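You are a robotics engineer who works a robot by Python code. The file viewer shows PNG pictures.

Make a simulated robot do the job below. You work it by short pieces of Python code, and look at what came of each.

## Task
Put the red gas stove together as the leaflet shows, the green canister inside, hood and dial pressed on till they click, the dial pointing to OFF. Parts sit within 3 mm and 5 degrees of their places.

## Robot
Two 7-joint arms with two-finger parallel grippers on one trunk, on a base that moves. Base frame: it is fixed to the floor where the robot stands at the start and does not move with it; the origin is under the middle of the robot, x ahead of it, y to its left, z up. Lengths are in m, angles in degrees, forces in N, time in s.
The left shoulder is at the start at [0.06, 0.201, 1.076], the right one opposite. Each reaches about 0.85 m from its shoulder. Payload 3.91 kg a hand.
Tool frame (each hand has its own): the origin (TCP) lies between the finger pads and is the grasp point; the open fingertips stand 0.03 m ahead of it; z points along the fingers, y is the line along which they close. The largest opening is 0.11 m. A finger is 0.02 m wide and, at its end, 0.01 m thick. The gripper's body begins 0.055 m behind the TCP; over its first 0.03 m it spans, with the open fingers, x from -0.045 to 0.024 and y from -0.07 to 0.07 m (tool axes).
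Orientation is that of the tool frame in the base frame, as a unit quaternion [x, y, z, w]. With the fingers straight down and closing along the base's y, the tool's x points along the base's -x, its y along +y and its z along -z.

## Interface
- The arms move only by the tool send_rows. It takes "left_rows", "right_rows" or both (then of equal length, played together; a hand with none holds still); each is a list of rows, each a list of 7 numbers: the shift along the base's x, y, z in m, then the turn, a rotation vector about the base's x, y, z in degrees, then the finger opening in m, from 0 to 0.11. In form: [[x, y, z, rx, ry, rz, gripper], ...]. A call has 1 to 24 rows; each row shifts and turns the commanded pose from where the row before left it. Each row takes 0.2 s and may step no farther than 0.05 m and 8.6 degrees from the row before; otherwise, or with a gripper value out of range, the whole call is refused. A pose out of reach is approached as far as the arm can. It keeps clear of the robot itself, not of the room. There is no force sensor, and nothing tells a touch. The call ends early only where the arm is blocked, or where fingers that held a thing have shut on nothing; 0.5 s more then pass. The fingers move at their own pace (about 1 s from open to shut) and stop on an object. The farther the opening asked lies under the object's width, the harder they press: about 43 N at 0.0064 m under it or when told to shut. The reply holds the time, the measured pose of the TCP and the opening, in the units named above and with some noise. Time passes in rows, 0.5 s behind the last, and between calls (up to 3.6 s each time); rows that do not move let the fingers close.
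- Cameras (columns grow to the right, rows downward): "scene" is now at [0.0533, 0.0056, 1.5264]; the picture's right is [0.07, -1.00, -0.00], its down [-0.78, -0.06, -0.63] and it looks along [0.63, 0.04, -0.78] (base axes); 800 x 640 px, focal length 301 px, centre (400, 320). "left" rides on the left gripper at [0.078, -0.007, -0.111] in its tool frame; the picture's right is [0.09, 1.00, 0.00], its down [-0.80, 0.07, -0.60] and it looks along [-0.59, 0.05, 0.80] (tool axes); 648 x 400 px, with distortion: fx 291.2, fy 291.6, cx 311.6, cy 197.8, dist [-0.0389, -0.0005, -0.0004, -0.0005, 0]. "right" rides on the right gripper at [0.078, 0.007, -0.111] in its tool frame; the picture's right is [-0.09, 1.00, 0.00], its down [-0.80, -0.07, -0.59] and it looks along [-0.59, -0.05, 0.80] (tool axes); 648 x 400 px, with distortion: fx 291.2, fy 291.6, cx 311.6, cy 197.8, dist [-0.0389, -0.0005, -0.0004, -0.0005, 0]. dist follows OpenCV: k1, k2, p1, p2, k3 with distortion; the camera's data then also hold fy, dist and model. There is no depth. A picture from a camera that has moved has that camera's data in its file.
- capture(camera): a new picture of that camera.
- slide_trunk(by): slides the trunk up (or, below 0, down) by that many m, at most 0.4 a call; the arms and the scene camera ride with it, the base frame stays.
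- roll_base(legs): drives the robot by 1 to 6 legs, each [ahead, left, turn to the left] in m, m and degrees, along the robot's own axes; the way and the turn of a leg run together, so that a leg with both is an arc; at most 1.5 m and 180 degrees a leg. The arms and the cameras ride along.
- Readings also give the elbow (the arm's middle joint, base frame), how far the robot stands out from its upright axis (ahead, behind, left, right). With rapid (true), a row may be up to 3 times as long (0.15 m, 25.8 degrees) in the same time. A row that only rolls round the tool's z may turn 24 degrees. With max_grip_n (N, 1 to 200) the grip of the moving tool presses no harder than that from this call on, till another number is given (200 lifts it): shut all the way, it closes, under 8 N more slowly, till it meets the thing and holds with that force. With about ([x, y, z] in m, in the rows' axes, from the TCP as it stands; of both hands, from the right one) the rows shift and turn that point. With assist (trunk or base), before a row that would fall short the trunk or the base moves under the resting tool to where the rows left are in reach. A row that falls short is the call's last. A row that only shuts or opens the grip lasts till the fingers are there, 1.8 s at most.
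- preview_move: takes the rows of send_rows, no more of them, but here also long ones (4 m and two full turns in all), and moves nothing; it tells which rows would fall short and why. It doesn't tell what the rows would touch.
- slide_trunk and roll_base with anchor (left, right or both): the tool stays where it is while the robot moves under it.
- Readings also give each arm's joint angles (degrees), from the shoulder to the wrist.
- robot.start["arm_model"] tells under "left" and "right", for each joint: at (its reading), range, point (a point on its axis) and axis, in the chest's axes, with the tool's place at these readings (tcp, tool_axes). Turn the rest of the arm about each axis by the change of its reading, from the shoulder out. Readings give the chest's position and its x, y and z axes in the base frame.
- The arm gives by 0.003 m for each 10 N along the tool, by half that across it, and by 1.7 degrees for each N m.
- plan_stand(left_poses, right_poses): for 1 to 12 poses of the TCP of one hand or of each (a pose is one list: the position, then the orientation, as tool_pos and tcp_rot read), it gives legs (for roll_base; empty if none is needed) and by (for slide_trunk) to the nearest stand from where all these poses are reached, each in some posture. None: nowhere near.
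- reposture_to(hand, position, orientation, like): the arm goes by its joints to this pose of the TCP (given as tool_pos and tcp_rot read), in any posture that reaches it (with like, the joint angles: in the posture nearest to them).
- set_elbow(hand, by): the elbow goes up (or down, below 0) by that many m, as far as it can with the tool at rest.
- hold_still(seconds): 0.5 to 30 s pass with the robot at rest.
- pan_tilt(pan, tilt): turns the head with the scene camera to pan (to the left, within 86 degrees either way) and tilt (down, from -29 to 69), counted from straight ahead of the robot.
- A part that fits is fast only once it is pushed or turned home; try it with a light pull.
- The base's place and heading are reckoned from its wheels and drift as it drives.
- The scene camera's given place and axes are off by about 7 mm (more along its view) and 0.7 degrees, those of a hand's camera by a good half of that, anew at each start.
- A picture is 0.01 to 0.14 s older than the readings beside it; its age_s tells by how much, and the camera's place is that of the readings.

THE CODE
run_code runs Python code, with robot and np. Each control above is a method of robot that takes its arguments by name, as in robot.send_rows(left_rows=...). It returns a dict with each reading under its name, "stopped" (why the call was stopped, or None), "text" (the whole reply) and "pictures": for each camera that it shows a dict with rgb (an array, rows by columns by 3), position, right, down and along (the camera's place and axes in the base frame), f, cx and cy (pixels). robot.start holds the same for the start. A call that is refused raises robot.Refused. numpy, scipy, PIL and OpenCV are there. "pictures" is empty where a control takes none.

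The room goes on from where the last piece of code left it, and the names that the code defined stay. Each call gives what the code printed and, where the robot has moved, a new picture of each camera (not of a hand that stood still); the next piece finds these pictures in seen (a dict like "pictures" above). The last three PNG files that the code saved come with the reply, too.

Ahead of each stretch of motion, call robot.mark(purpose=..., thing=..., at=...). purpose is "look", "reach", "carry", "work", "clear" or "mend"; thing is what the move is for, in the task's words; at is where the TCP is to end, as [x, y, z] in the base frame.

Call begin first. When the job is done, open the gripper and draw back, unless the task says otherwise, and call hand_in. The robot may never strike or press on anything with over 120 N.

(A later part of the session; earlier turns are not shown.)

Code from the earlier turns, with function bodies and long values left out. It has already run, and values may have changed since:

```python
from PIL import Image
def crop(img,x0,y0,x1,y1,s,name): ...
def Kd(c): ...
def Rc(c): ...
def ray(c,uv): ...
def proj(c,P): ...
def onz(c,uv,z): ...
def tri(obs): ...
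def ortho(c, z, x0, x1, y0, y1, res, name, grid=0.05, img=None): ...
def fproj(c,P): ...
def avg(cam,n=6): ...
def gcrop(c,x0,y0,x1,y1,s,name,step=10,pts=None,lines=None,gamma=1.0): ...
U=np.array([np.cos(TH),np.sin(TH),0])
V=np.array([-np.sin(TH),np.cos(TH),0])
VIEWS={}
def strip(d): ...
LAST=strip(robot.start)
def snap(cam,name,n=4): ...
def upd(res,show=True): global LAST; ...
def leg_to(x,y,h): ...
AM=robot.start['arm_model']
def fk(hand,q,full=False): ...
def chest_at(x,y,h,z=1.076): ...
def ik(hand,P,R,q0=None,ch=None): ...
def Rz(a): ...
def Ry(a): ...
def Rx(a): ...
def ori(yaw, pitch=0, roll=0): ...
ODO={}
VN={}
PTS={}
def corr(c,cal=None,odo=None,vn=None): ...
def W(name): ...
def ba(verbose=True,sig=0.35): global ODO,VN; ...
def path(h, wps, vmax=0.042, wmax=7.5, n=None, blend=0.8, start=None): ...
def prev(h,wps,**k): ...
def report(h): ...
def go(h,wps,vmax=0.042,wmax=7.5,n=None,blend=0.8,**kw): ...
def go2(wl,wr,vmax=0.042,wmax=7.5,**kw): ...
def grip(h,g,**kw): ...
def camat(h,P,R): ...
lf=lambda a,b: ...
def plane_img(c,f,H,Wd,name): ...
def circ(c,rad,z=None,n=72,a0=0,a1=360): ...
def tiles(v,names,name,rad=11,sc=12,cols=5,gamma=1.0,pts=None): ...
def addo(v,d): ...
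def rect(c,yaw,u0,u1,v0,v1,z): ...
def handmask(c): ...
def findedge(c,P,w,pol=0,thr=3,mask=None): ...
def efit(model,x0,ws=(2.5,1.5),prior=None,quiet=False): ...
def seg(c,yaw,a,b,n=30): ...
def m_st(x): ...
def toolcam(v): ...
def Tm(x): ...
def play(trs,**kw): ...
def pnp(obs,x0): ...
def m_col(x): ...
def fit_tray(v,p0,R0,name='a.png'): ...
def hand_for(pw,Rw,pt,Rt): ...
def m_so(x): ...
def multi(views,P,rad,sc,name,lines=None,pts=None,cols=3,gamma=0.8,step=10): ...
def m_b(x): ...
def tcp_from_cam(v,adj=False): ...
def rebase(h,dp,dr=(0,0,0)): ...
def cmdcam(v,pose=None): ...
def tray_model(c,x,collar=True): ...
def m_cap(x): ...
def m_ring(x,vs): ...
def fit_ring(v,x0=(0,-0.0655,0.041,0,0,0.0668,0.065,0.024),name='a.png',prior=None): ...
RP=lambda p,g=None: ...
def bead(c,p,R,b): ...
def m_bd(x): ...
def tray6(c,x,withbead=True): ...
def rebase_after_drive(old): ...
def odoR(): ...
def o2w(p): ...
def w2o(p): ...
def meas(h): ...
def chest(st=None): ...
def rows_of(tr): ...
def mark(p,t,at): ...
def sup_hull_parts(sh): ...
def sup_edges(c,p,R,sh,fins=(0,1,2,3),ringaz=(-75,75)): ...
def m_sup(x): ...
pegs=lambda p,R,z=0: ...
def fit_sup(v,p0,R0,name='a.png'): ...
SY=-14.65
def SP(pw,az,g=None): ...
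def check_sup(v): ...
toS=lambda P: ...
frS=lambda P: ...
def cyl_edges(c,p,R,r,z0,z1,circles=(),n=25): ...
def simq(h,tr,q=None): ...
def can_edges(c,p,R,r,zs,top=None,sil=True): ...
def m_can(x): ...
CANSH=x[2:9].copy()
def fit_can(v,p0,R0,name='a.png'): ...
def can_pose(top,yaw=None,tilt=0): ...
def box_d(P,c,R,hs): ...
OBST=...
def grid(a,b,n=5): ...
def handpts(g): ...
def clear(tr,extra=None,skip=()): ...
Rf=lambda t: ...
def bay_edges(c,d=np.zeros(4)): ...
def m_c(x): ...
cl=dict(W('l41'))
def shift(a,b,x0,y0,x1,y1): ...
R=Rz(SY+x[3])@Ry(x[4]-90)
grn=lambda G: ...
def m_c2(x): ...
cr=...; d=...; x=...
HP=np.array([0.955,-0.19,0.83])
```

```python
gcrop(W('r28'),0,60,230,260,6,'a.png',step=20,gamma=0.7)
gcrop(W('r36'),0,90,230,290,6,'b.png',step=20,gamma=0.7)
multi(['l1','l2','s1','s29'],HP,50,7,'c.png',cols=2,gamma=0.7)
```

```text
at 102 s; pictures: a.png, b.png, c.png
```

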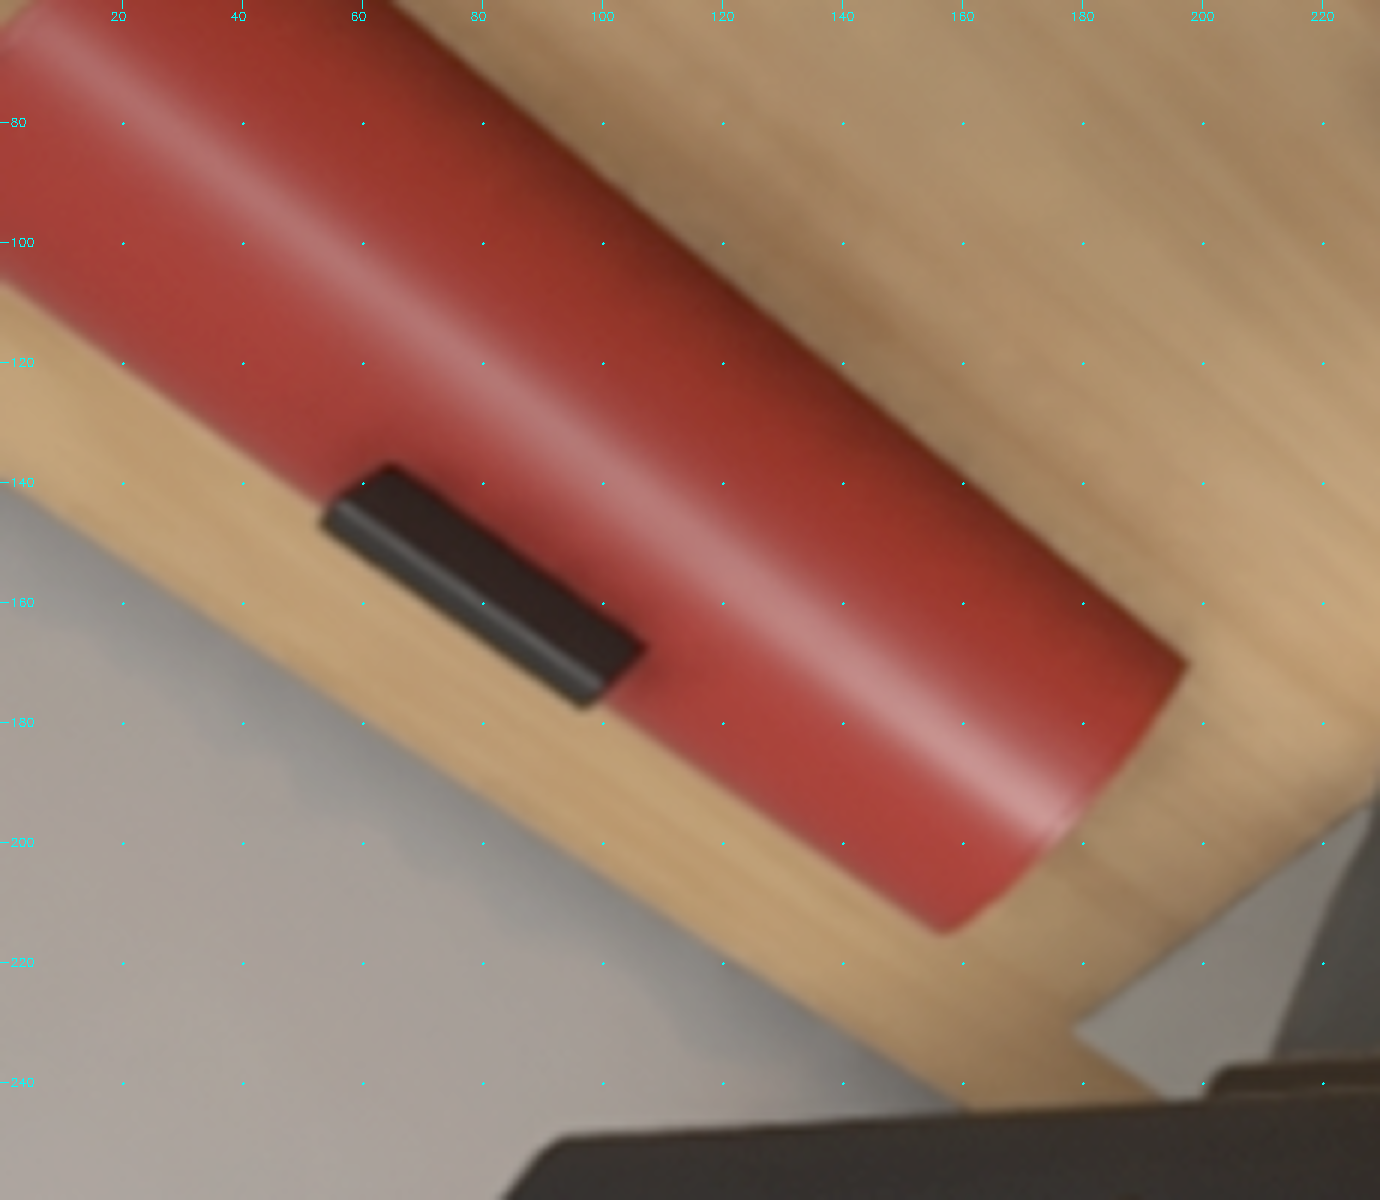

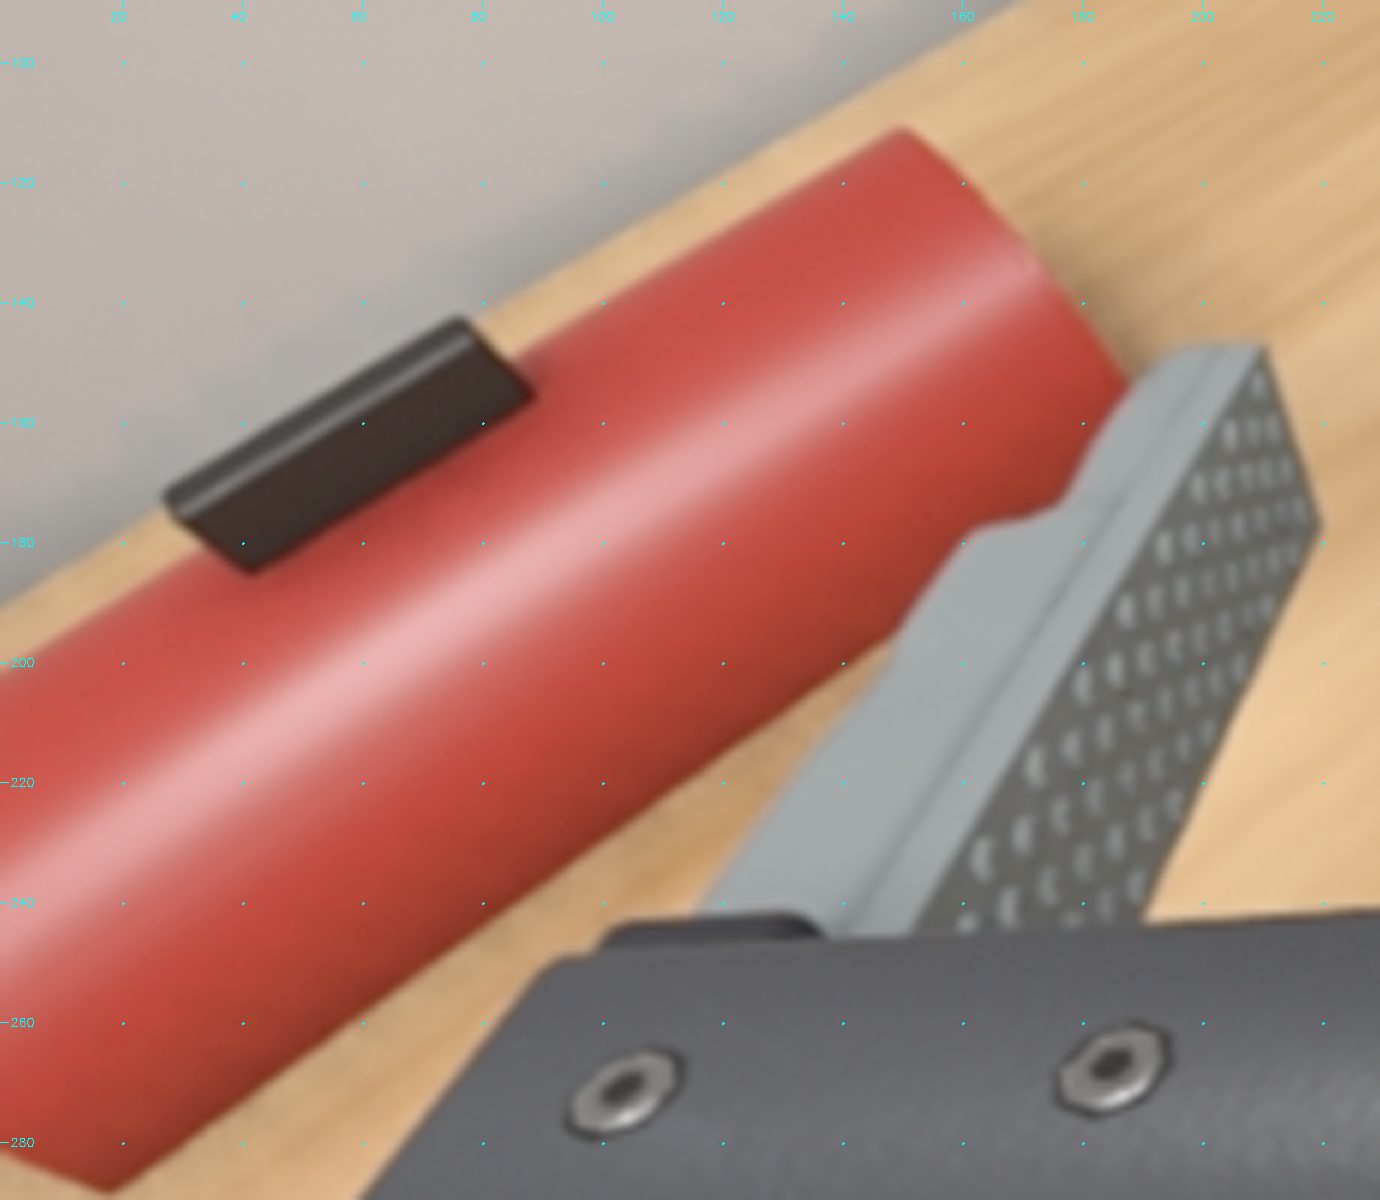

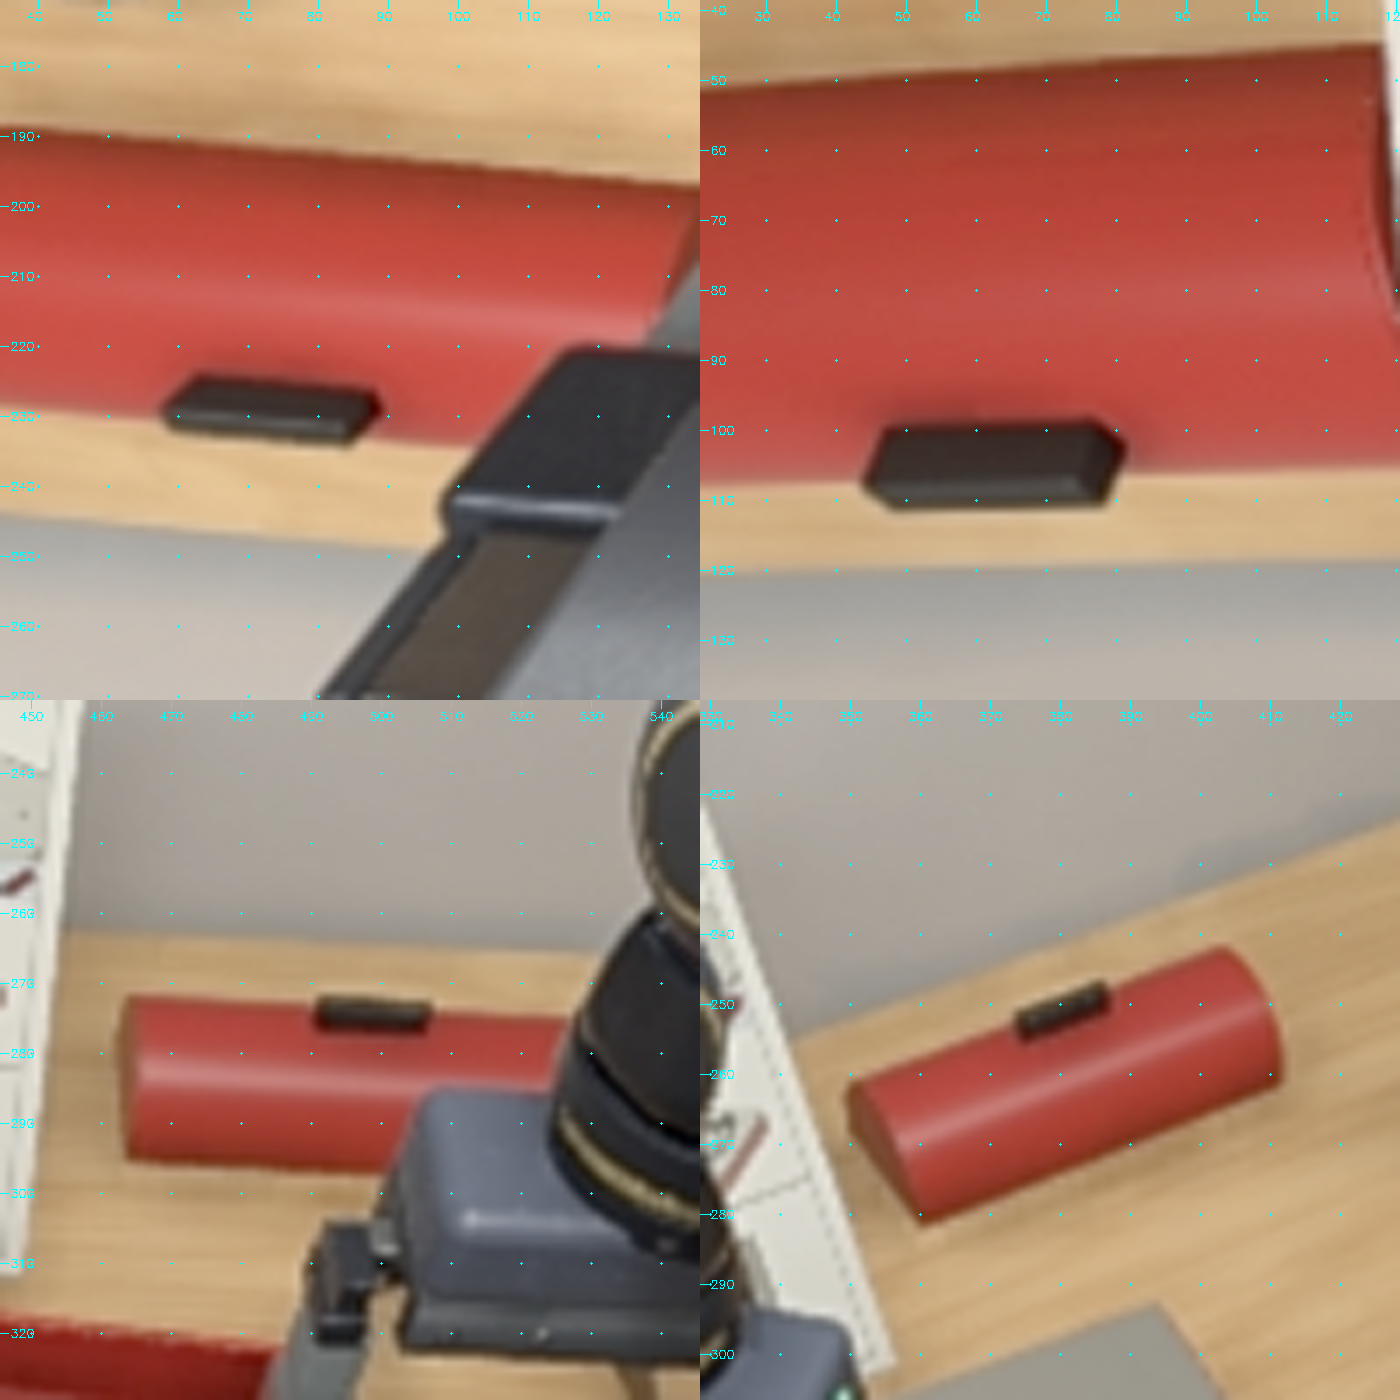

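```python
def hood_edges(c,p,R,S,body=True,handle=True,n=30):
    # hood frame: x along axis, z up, origin bottom centre. S=[L,a,h0,b,hl,ht,hh,ho]
    L,a,h0,b,hl,ht,hh,ho=S;q=R.T@(c['position']-p);T=lambda P:np.array(P)@R.T+p;o=[]
    sg=np.sign(q[1]);ln=lambda A,B,k=n:(c,T(np.linspace(A,B,k+2)[1:-1]))
    qy,qz=q[1]/a,(q[2]-h0)/b;az=np.arctan2(qz,qy);da=np.arccos(1/np.hypot(qy,qz))
    if body:
        for s_,t in((1,az-da),(-1,az+da)):
            if 0<t<np.pi: y,z=a*np.cos(t),h0+b*np.sin(t)
            else: y,z=s_*a,0
            o+=[ln([-L/2,y,z],[-0.04,y,z]),ln([0.04,y,z],[L/2,y,z])]
        tt=np.linspace(max(az-da,0)+0.05,min(az+da,np.pi)-0.05,n)
        for e in(-1,1): o.append((c,T(np.c_[np.full(n,e*L/2),a*np.cos(tt),h0+b*np.sin(tt)])))
    if handle:
        zb=h0+b*np.sqrt(1-(ht/2/a)**2);zt=h0+b+hh;x0,x1=ho-hl/2,ho+hl/2
        o+=[ln([x0,sg*ht/2,zb],[x1,sg*ht/2,zb],14),ln([x0,-sg*ht/2,zt],[x1,-sg*ht/2,zt],14)]
        for xx,e in((x0,-1),(x1,1)):
            y=-sg*ht/2 if (q[0]-xx)*e>0 else sg*ht/2
            o.append(ln([xx,y,zb],[xx,y,zt],6))
    return o
HV=[W(k) for k in('r28','r36','l1','l2','s29','s18')]
def m_h(x): return sum([hood_edges(c,np.array([x[0],x[1],0.797]),Rz(x[2]),x[3:]) for c in HV],[])
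x0=[0.957,-0.19,79.7,0.208,0.042,0.012,0.042,0.05,0.008,0.013,0]
multi(HV,HP,100,2,'a.png',cols=3,step=0,lines=None)
out=[]
def show_h(x,name='a.png'):
    out=[]
    for c in HV:
        rad,sc=(120,2) if c['cam']!='scene' else (40,6)
        u,v=fproj(c,HP)[0].round().astype(int);x0=int(np.clip(u-rad,0,2000));y0=int(np.clip(v-rad,0,c['rgb'].shape[0]-2*rad))
        out.append(gcrop(c,x0,y0,x0+2*rad,y0+2*rad,sc,None,step=0,lines=[k[1] for k in m_h(x) if k[0] is c]))
    Image.fromarray(np.vstack([np.hstack(out[:3]),np.hstack(out[3:6])])).save(name)
xh=efit(m_h,x0,ws=(6,4,2.5,1.5),prior=[.05,.05,10,.02,.005,.01,.005,.01,.001,.01,.01])
show_h(xh)
```

```text
fit [ 0.949  -0.1903 79.0849  0.21    0.0404  0.0104  0.048   0.05    0.0083  0.0146 -0.0005] [(30, -0.08, 0.11), (30, -0.46, 0.46), (22, 0.01, 0.02), (30, -0.3, 0.3), (13, 0.29, 0.34), (30, 0.27, 0.34), (14, -1.21, 1.21), (14, -1.09, 1.09), (6, -0.28, 0.28), (6, -1.2, 1.2), None, (11, 2.05, 2.05), (30, 1.1, 1.1), (11, 0.9, 0.9), (24, 0.04, 0.17), (4, 1.11, 1.11), (14, 0.3, 0.3), (14, 0.84, 0.84), (6, 0.73, 0.73), (6, 0.43, 0.43), (30, -0.06, 0.11), (10, -0.38, 0.38), (30, -0.07, 0.15), None, (29, -0.78, 0.78), None, (14, -0.9, 0.9), (14, -0.73, 0.73), (6, -0.26, 0.26), None, None, (27, 1.69, 1.69), (27, 1.11, 1.11), (22, 0.96, 0.96), (8, -1.09, 1.09), (18, -1.31, 1.31), (14, 0.3, 0.3), (14, 0.53, 0.53), None, (1, -2.69, 2.69), (30, -0.01, 0.05), (30, -0.15, 0.15), (30, -0.4, 0.4), (30, -0.53, 0.53), (30, -0.38, 0.38), (29, -0.18, 0.19), (14, -0.57, 0.57), (14, -0.75, 0.75), (6, -0.1, 0.1), (6, 0.13, 0.13), (30, 0.18, 0.18), (30, 0.02, 0.11), (30, -0.11, 0.11), (30, -0.25, 0.25), (30, -0.19, 0.33), (23, 0.01, 0.51), (14, -0.47, 0.47), (14, -0.37, 0.37), (6, 0.03, 0.09), (6, 0.01, 0.1)]
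at 102 s; pictures: a.png
```

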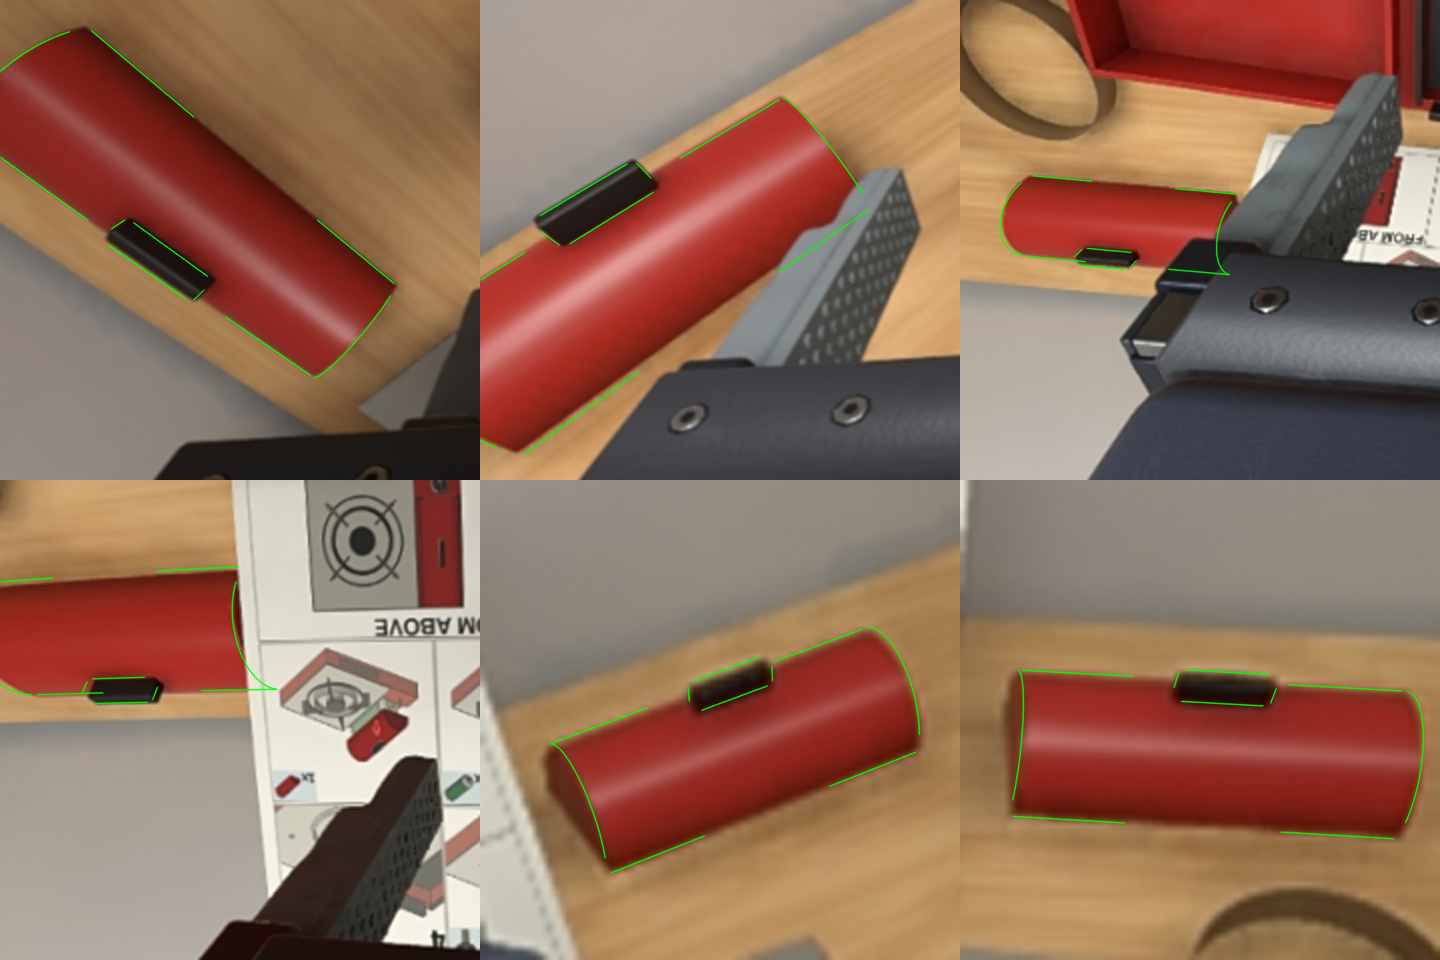

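```python
print([k for k in PTS if k.startswith('lf')],[ (k,PTS[k].round(3)) for k in PTS if k.startswith('lf')])
gcrop(W('l2'),110,0,330,170,7,'a.png',step=0,gamma=0.7)
gcrop(W('l2'),0,0,648,400,2,'b.png',step=50,gamma=0.8)
gcrop(W('s29'),150,195,380,365,6,'c.png',step=0,gamma=0.8)
```

```text
['lfBL', 'lfBR', 'lfTR'] [('lfBL', array([0.941, 0.395, 0.803])), ('lfBR', array([ 0.861, -0.016,  0.803])), ('lfTR', array([ 1.007, -0.045,  1.064]))]
at 102 s; pictures: a.png, b.png, c.png
```

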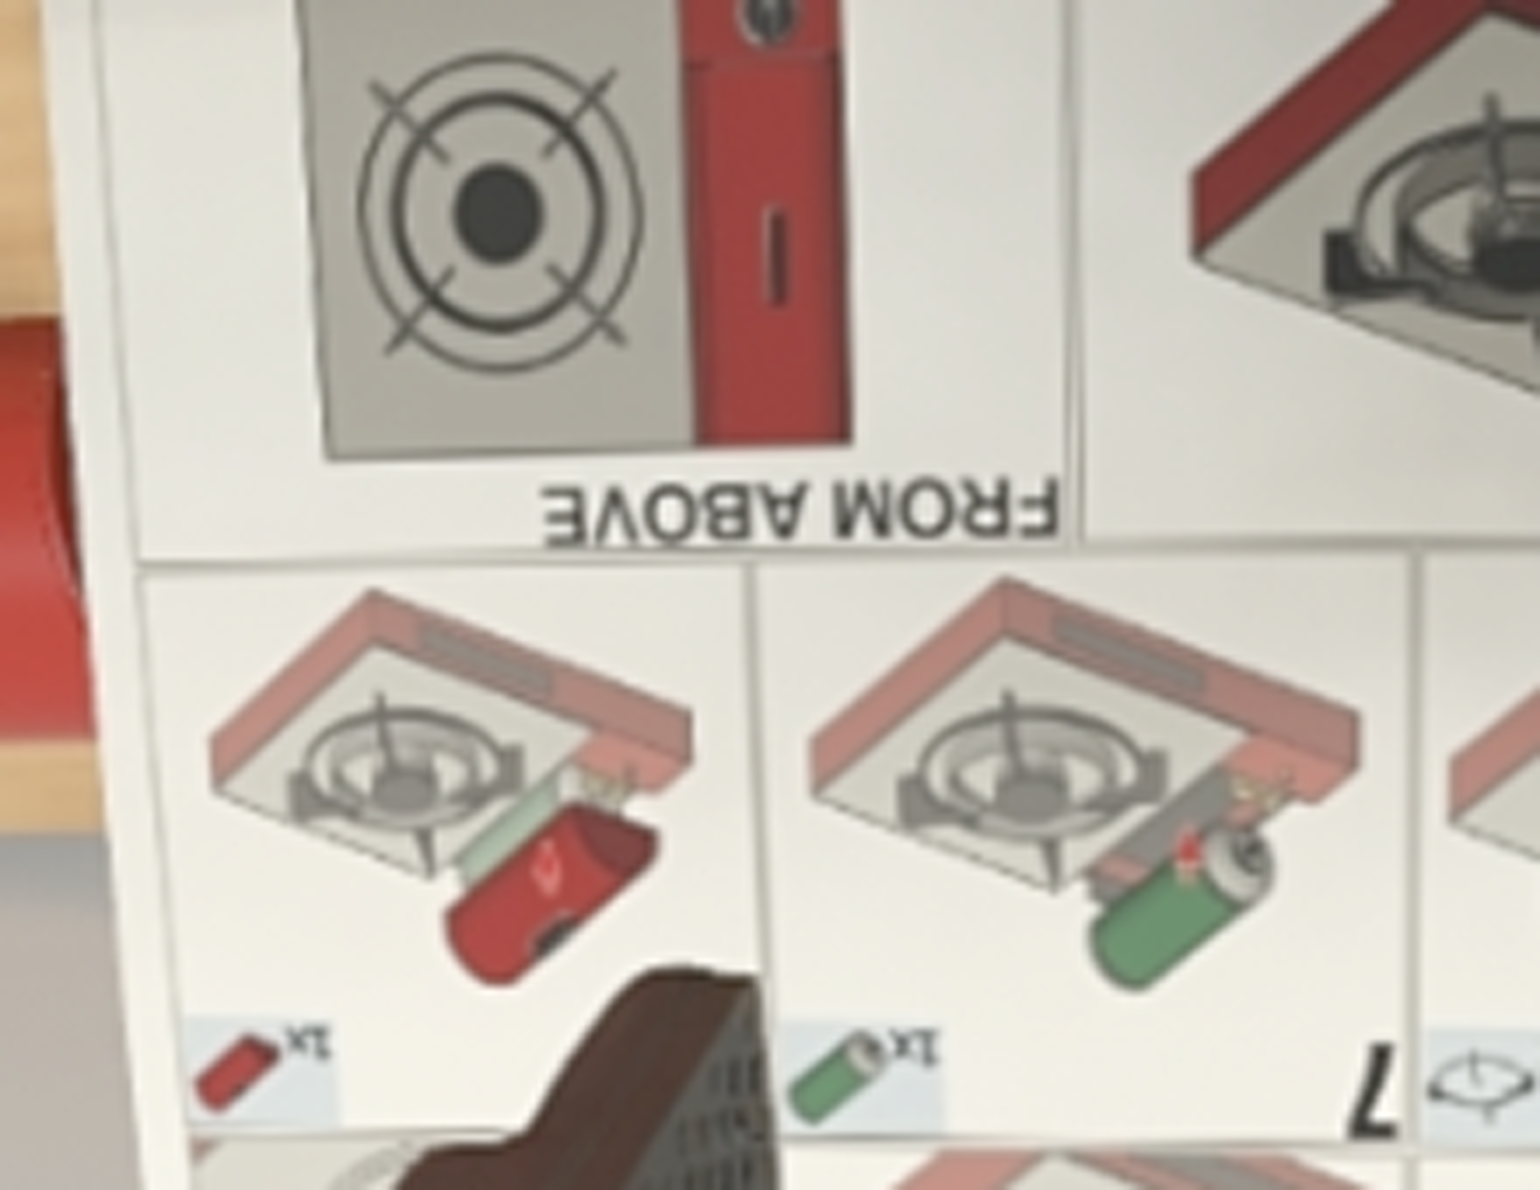

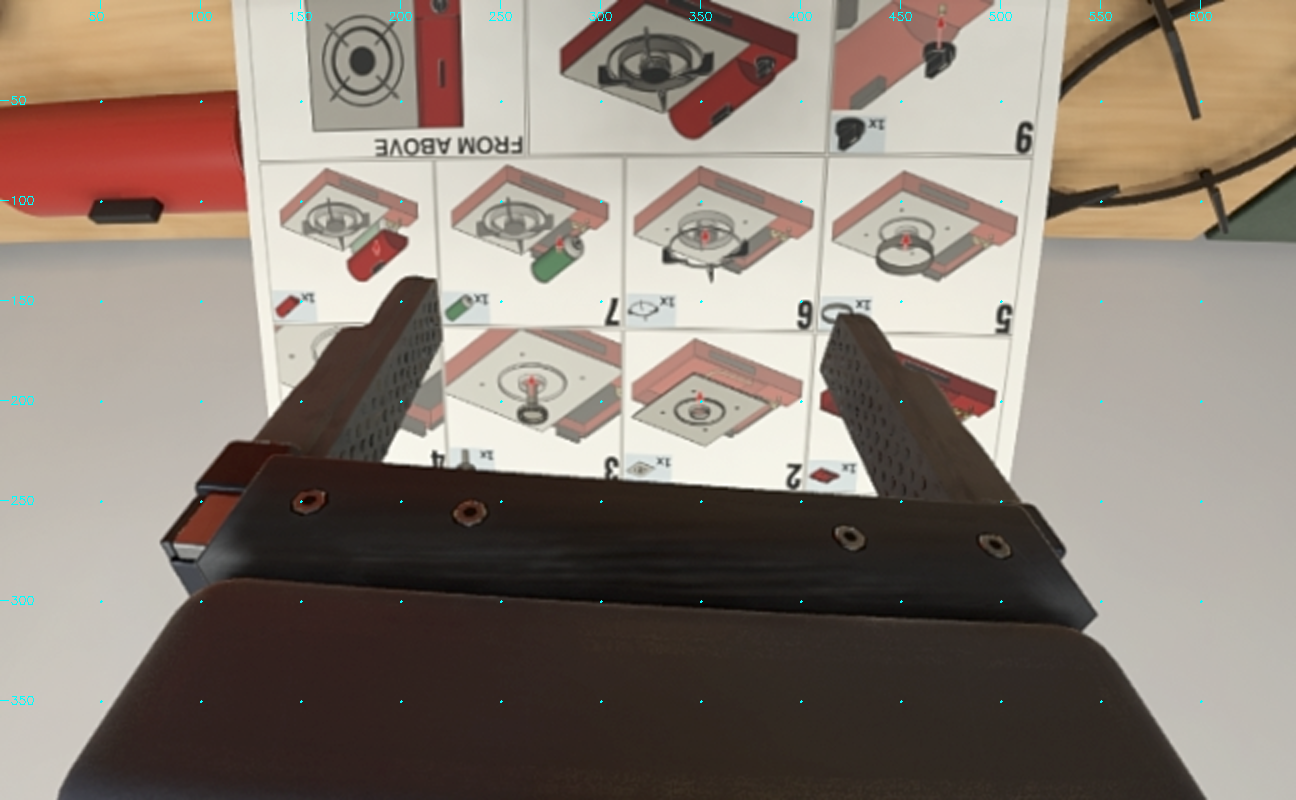

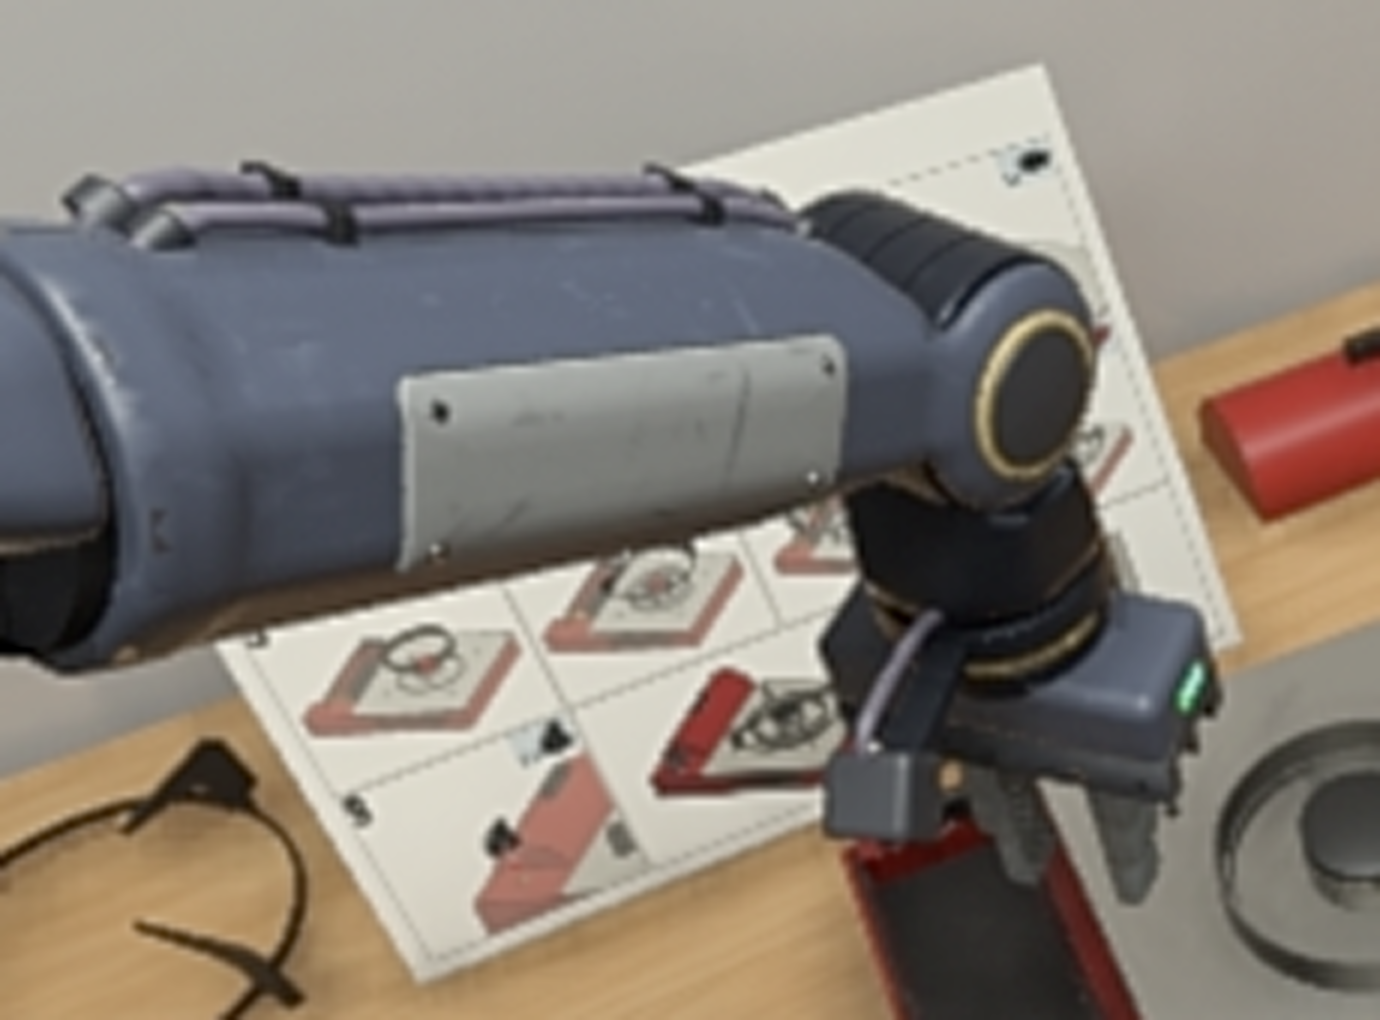

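```python
HS=xh[3:].copy();HC=np.array([xh[0],xh[1],0.797]);HY=xh[2]
print(AM['left']['range'],AM['right']['range'])
print({k:v for k,v in LAST.items() if k not in('text',)})
print(U,V,o2w([0.2395,0.3507,0]),ODO)
print(OBST.keys())
bp=o2w([0.2395,0.3507,0]);print(bp@U,bp@V)
```

```text
[[-129.0, 129.0], [-84.0, 118.0], [-147.0, 147.0], [2.0, 152.0], [-164.0, 164.0], [-115.0, 115.0], [-172.0, 172.0]] [[-129.0, 129.0], [-84.0, 118.0], [-147.0, 147.0], [2.0, 152.0], [-164.0, 164.0], [-115.0, 115.0], [-172.0, 172.0]]
{'stopped': None, 'time': 102.2, 'left_tool_pos': [0.7477, 0.4633, 1.029], 'left_tcp_rot': [0.414, 0.9, -0.058, 0.126], 'left_finger_gap': 0.0218, 'left_joint angles': [66.1, -9.5, 17.8, 119.7, 3.9, 45.0, -57.9], 'left_elbow': [0.453, 0.5169, 1.407], 'right_tool_pos': [0.7212, 0.2163, 0.8748], 'right_tcp_rot': [0.117, 0.98, -0.019, 0.158], 'right_finger_gap': 0.0732, 'right_joint angles': [-43.5, 71.5, 10.3, 73.8, -46.0, 40.9, 50.1], 'right_elbow': [0.4286, 0.1246, 1.2518], 'trunk travel left (down, up)': [-0.52, 0.07], 'robot x, y, heading': [0.2394, 0.3507, -44.3], 'stands out': [0.479, 0.287, 0.498, 0.297], 'chest position': [0.2415, 0.3505, 1.0754], 'chest axes': [[0.714, -0.7001, -0.0012], [0.7001, 0.714, -0.0015], [0.0019, 0.0002, 1.0]], 'head pan, tilt': [4.1, 51.1], "left joints allow a turn about the tool's z of": [120.0, -260.0], "right joints allow a turn about the tool's z of": [180.0, -230.0], 'stopped in row 7 (left hand)': 'the held thing left the tool; the commanded pose is now the measured one'}
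[ 0.9839 -0.1788  0.    ] [0.1788 0.9839 0.    ] [0.2395 0.3538 0.    ] {0: array([-0.0041,  0.0003,  0.0054]), 2: array([-0.0035, -0.0029, -0.0137])}
dict_keys(['leaflet', 'stove', 'support', 'hood', 'board', 'table', 'box'])
0.17235598418523201 0.3909279256296968
at 102 s; pictures: none, as the robot has not moved
```

```python
DP=np.array([0.59,-0.215,0.82]);L=[]
for k in VIEWS:
    c=W(k);uv=fproj(c,DP)[0];dd=(DP-c['position'])@c['along'];H,Wd=c['rgb'].shape[:2]
    if k[0]!='s' and dd>0.05 and 10<uv[0]<Wd-10 and 10<uv[1]<H-10 and handmask(c)[int(uv[1]),int(uv[0])]==0: print(k,uv.round(),round(dd,2),c['position'].round(2),VIEWS[k]['stand'],k in VN);L.append((dd,k))
L=[k for d,k in sorted(L)];print(L)
multi(L[:9],DP,40,6,'a.png',gamma=0.6)
```

```text
l0 [ 77. 123.] 0.46 [0.38 0.15 1.26] 0 True
r0 [315. 198.] 0.45 [ 0.32 -0.2   1.18] 0 True
r1 [195. 113.] 0.37 [ 0.5  -0.04  1.18] 1 True
r2 [196. 114.] 0.37 [ 0.5  -0.04  1.18] 1 False
r3 [334.  59.] 0.3 [ 0.53 -0.24  1.15] 1 True
r5 [334.  59.] 0.3 [ 0.53 -0.24  1.15] 1 False
r9 [335.  59.] 0.3 [ 0.53 -0.24  1.15] 1 False
r10 [335.  59.] 0.3 [ 0.53 -0.24  1.15] 1 False
r11 [335.  59.] 0.3 [ 0.53 -0.25  1.15] 1 True
r12 [205.  71.] 0.22 [ 0.55 -0.13  1.05] 1 True
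r13 [183.  89.] 0.18 [ 0.55 -0.13  1.  ] 1 False
r14 [214.  61.] 0.24 [ 0.55 -0.13  1.08] 1 False
r18 [441.  73.] 0.16 [ 0.53 -0.28  0.99] 1 False
r19 [467.  97.] 0.13 [ 0.53 -0.27  0.95] 1 False
r20 [444.  84.] 0.15 [ 0.53 -0.27  0.98] 1 False
l36 [ 28. 219.] 0.57 [0.67 0.54 1.12] 2 False
l39 [ 28. 219.] 0.57 [0.67 0.54 1.11] 2 False
l41 [ 29. 219.] 0.57 [0.67 0.54 1.11] 2 True
l42 [ 28. 219.] 0.57 [0.67 0.54 1.11] 2 False
l43 [ 28. 219.] 0.57 [0.67 0.54 1.11] 2 False
l44 [ 28. 219.] 0.57 [0.67 0.54 1.11] 2 False
['r19', 'r20', 'r18', 'r13', 'r12', 'r14', 'r9', 'r10', 'r11', 'r3', 'r5', 'r1', 'r2', 'r0', 'l0', 'l36', 'l43', 'l39', 'l42', 'l44', 'l41']
at 102 s; pictures: a.png
```

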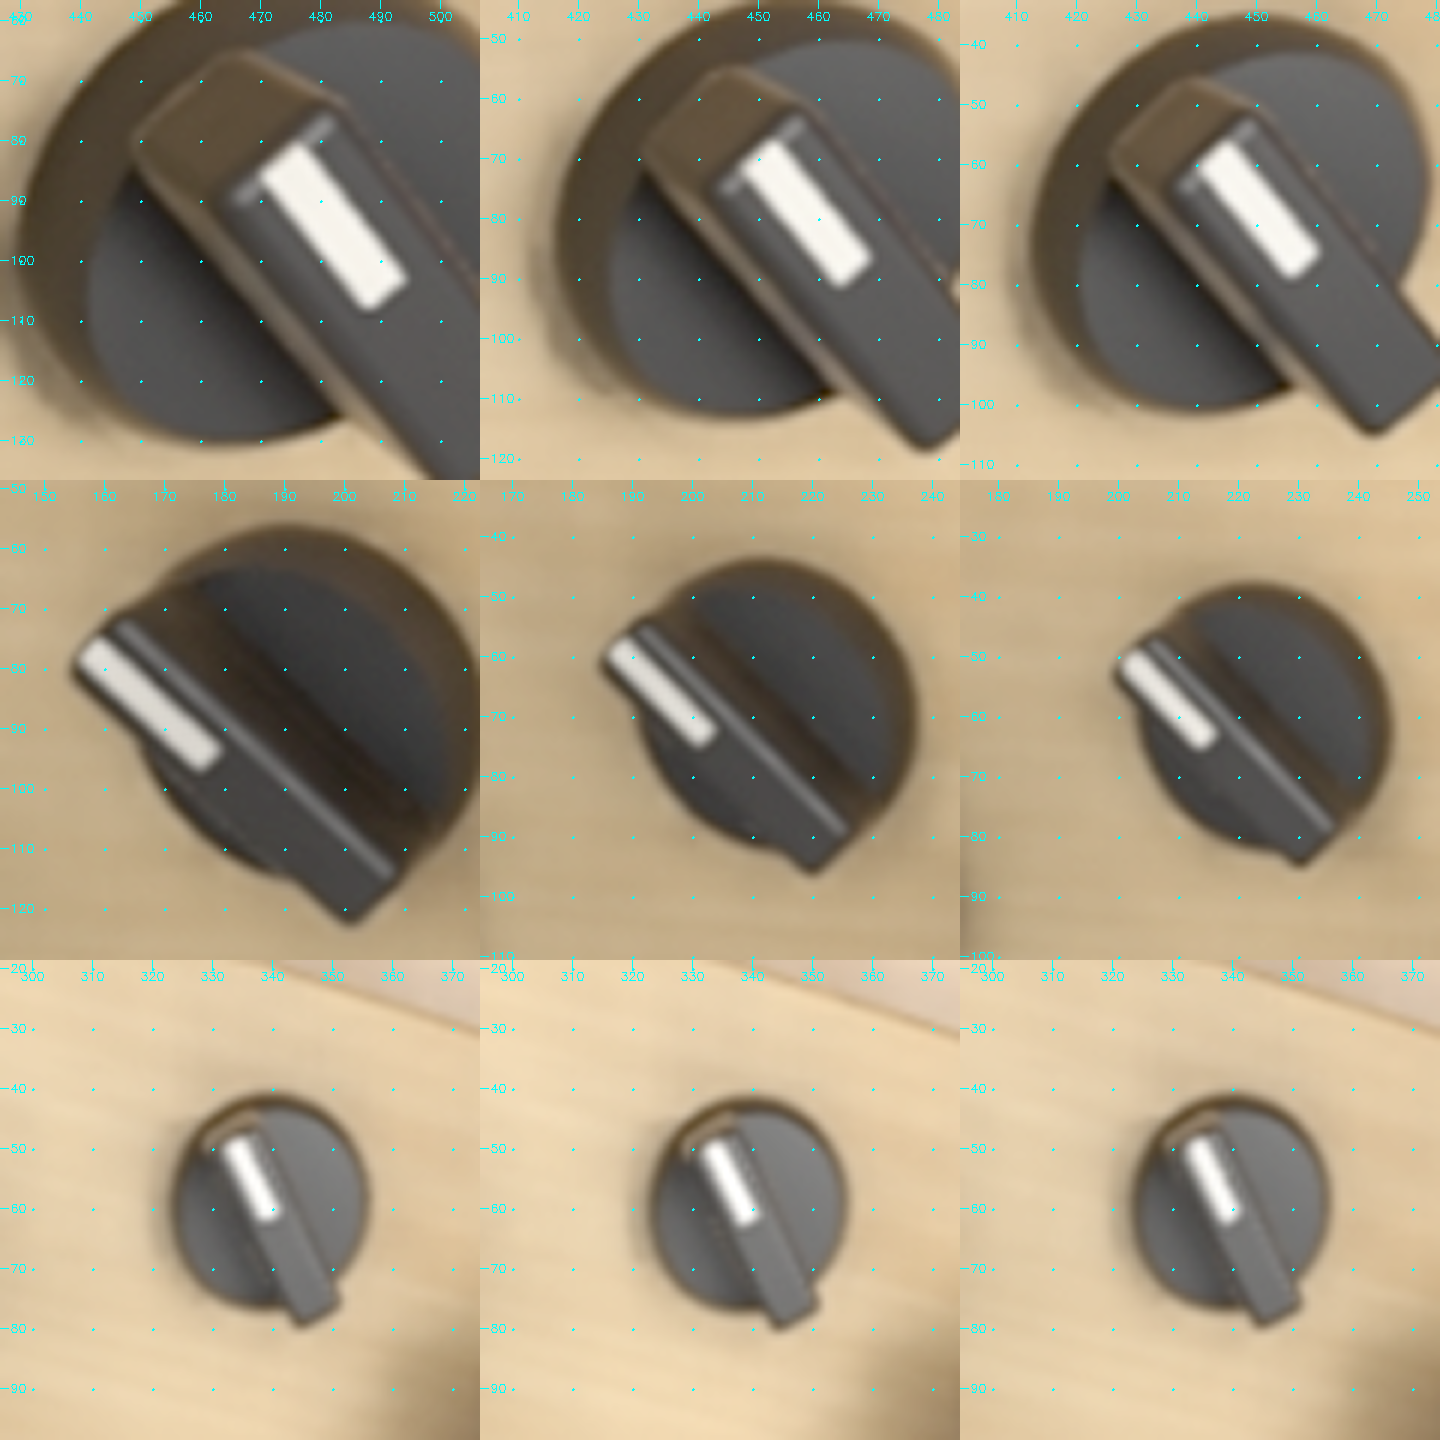

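```python
def dial_edges(c,p,R,S):
    # dial frame: origin bottom centre, pointer toward -x. S=[rb,rt,hd,ht,bl,bt,p0,p1,pw]
    rb,rt,hd,ht,bl,bt,p0,p1,pw=S;q=R.T@(c['position']-p);T=lambda P:np.array(P)@R.T+p
    az=np.degrees(np.arctan2(q[1],q[0]));ln=lambda A,B,k:(c,T(np.linspace(A,B,k+4)[2:-2]))
    return [(c,T(circ([0,0,0],rb,a0=az-85,a1=az+85,n=40))),(c,T(circ([0,0,hd],rt,a0=az+115,a1=az+245,n=40)),0,12),
      ln([-p0,pw,ht],[-p1,pw,ht],10),ln([-p0,-pw,ht],[-p1,-pw,ht],10),ln([-p0,-pw,ht],[-p0,pw,ht],4),ln([-p1,-pw,ht],[-p1,pw,ht],4),ln([bl,-bt,ht],[bl,bt,ht],6),
      ln([0.004,-np.sign(q[1])*bt,ht],[bl,-np.sign(q[1])*bt,ht],8)+(0,12)]
DV=[W(k) for k in('r19','r20','r18','r13','r12','r3')]
a=tri([(W('r19'),(482,94)),(W('r13'),(167.5,85.5)),(W('r12'),(195,65.7)),(W('r18'),(450.5,67.3))]) if 0 else None
```

```text
at 102 s; pictures: none, as the robot has not moved
```

```python
A,e=tri([(W('r19'),(473,83)),(W('r13'),(157.5,76.5)),(W('r12'),(187.5,58.5)),(W('r18'),(443,58))]);print(A,e)
B,e=tri([(W('r19'),(491,105.7)),(W('r13'),(177.7,95.3)),(W('r12'),(202.5,73.5)),(W('r18'),(458,77))]);print(B,e)
dv=B-A;yw=np.degrees(np.arctan2(dv[1],dv[0]));print(yw,np.linalg.norm(dv))
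c0=A+dv/np.linalg.norm(dv)*0.015
def m_d(x):
    o=[]
    for i,c in enumerate(DV): o+=dial_edges(c,np.array([x[0],x[1],0.808])+x[12+3*i:15+3*i],Rz(x[2]),x[3:12])
    return o
x0=[c0[0],c0[1],yw,0.018,0.0165,0.012,A[2]-0.808,0.016,0.004,0.015,0.004,0.0015]+[0]*18
xd=efit(m_d,x0,ws=(4,3,2,1.5),prior=[.01,.01,5,.002,.002,.005,.003,.002,.0005,.002,.002,.001]+[.0007]*18)
out=[]
for c in DV:
    u,v=fproj(c,[xd[0],xd[1],0.825])[0].round().astype(int);x0=u-50;y0=max(v-50,0)
    out.append(gcrop(c,x0,y0,x0+100,y0+100,5,None,step=0,gamma=0.6,lines=[k[1] for k in m_d(xd) if k[0] is c]))
Image.fromarray(np.vstack([np.hstack(out[:3]),np.hstack(out[3:6])])).save('a.png')
```

```text
[ 0.578  -0.2193  0.8353] [array([ 0.4, -1.1]), array([ 0.4, -0.1]), array([-0.4,  0.1]), array([-0.2,  0.8])]
[ 0.5891 -0.2117  0.8355] [array([ 0.2, -1.1]), array([ 0.3, -0.1]), array([-0.3,  0.4]), array([0.1, 0.4])]
34.487836635090346 0.013382225083199528
fit [ 0.5915 -0.2099 35.0812  0.0178  0.017   0.0097  0.0266  0.0161  0.0044  0.0163  0.0026  0.0016  0.0004 -0.0001  0.0003 -0.0002  0.0015  0.0007 -0.0001
  0.0002 -0.0005 -0.     -0.0006  0.0005 -0.0001 -0.0006 -0.0009  0.0001  0.0002  0.0004] [(40, 0.02, 0.11), (28, 0.07, 0.14), (10, 0.08, 0.08), (10, -0.11, 0.11), (4, 0.09, 0.09), (4, 0.22, 0.22), (6, -0.48, 0.48), (8, 0.01, 0.04), (40, 0.01, 0.1), (30, 0.01, 0.06), (10, 0.03, 0.06), (10, -0.05, 0.06), (4, -0.07, 0.07), (4, 0.24, 0.24), (6, -0.14, 0.14), (8, 0.01, 0.02), (40, -0.04, 0.09), (29, 0.02, 0.14), (10, 0.02, 0.03), (10, -0.04, 0.06), (4, -0.12, 0.12), (4, 0.17, 0.17), (6, -0.14, 0.14), (8, -0.01, 0.04), (40, -0.02, 0.09), (33, -0.1, 0.12), (10, -0.05, 0.06), (10, 0.32, 0.32), (4, 0.08, 0.08), (4, -0.37, 0.37), (6, 1.0, 1.0), (7, -0.4, 0.46), (40, -0.05, 0.09), (36, -0.17, 0.19), (10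, -0.11, 0.11), (10, 0.21, 0.21), (4, 0.11, 0.11), (4, -0.19, 0.19), (6, 0.99, 0.99), (6, 0.63, 0.63), (40, -0.01, 0.04), (37, 0.13, 0.21), (10, -0.09, 0.09), (10, 0.23, 0.23), (4, -0.29, 0.29), (4, -0.31, 0.31), (6, -0.1, 0.1), (8, -0.35, 1.06)]
at 102 s; pictures: a.png
```

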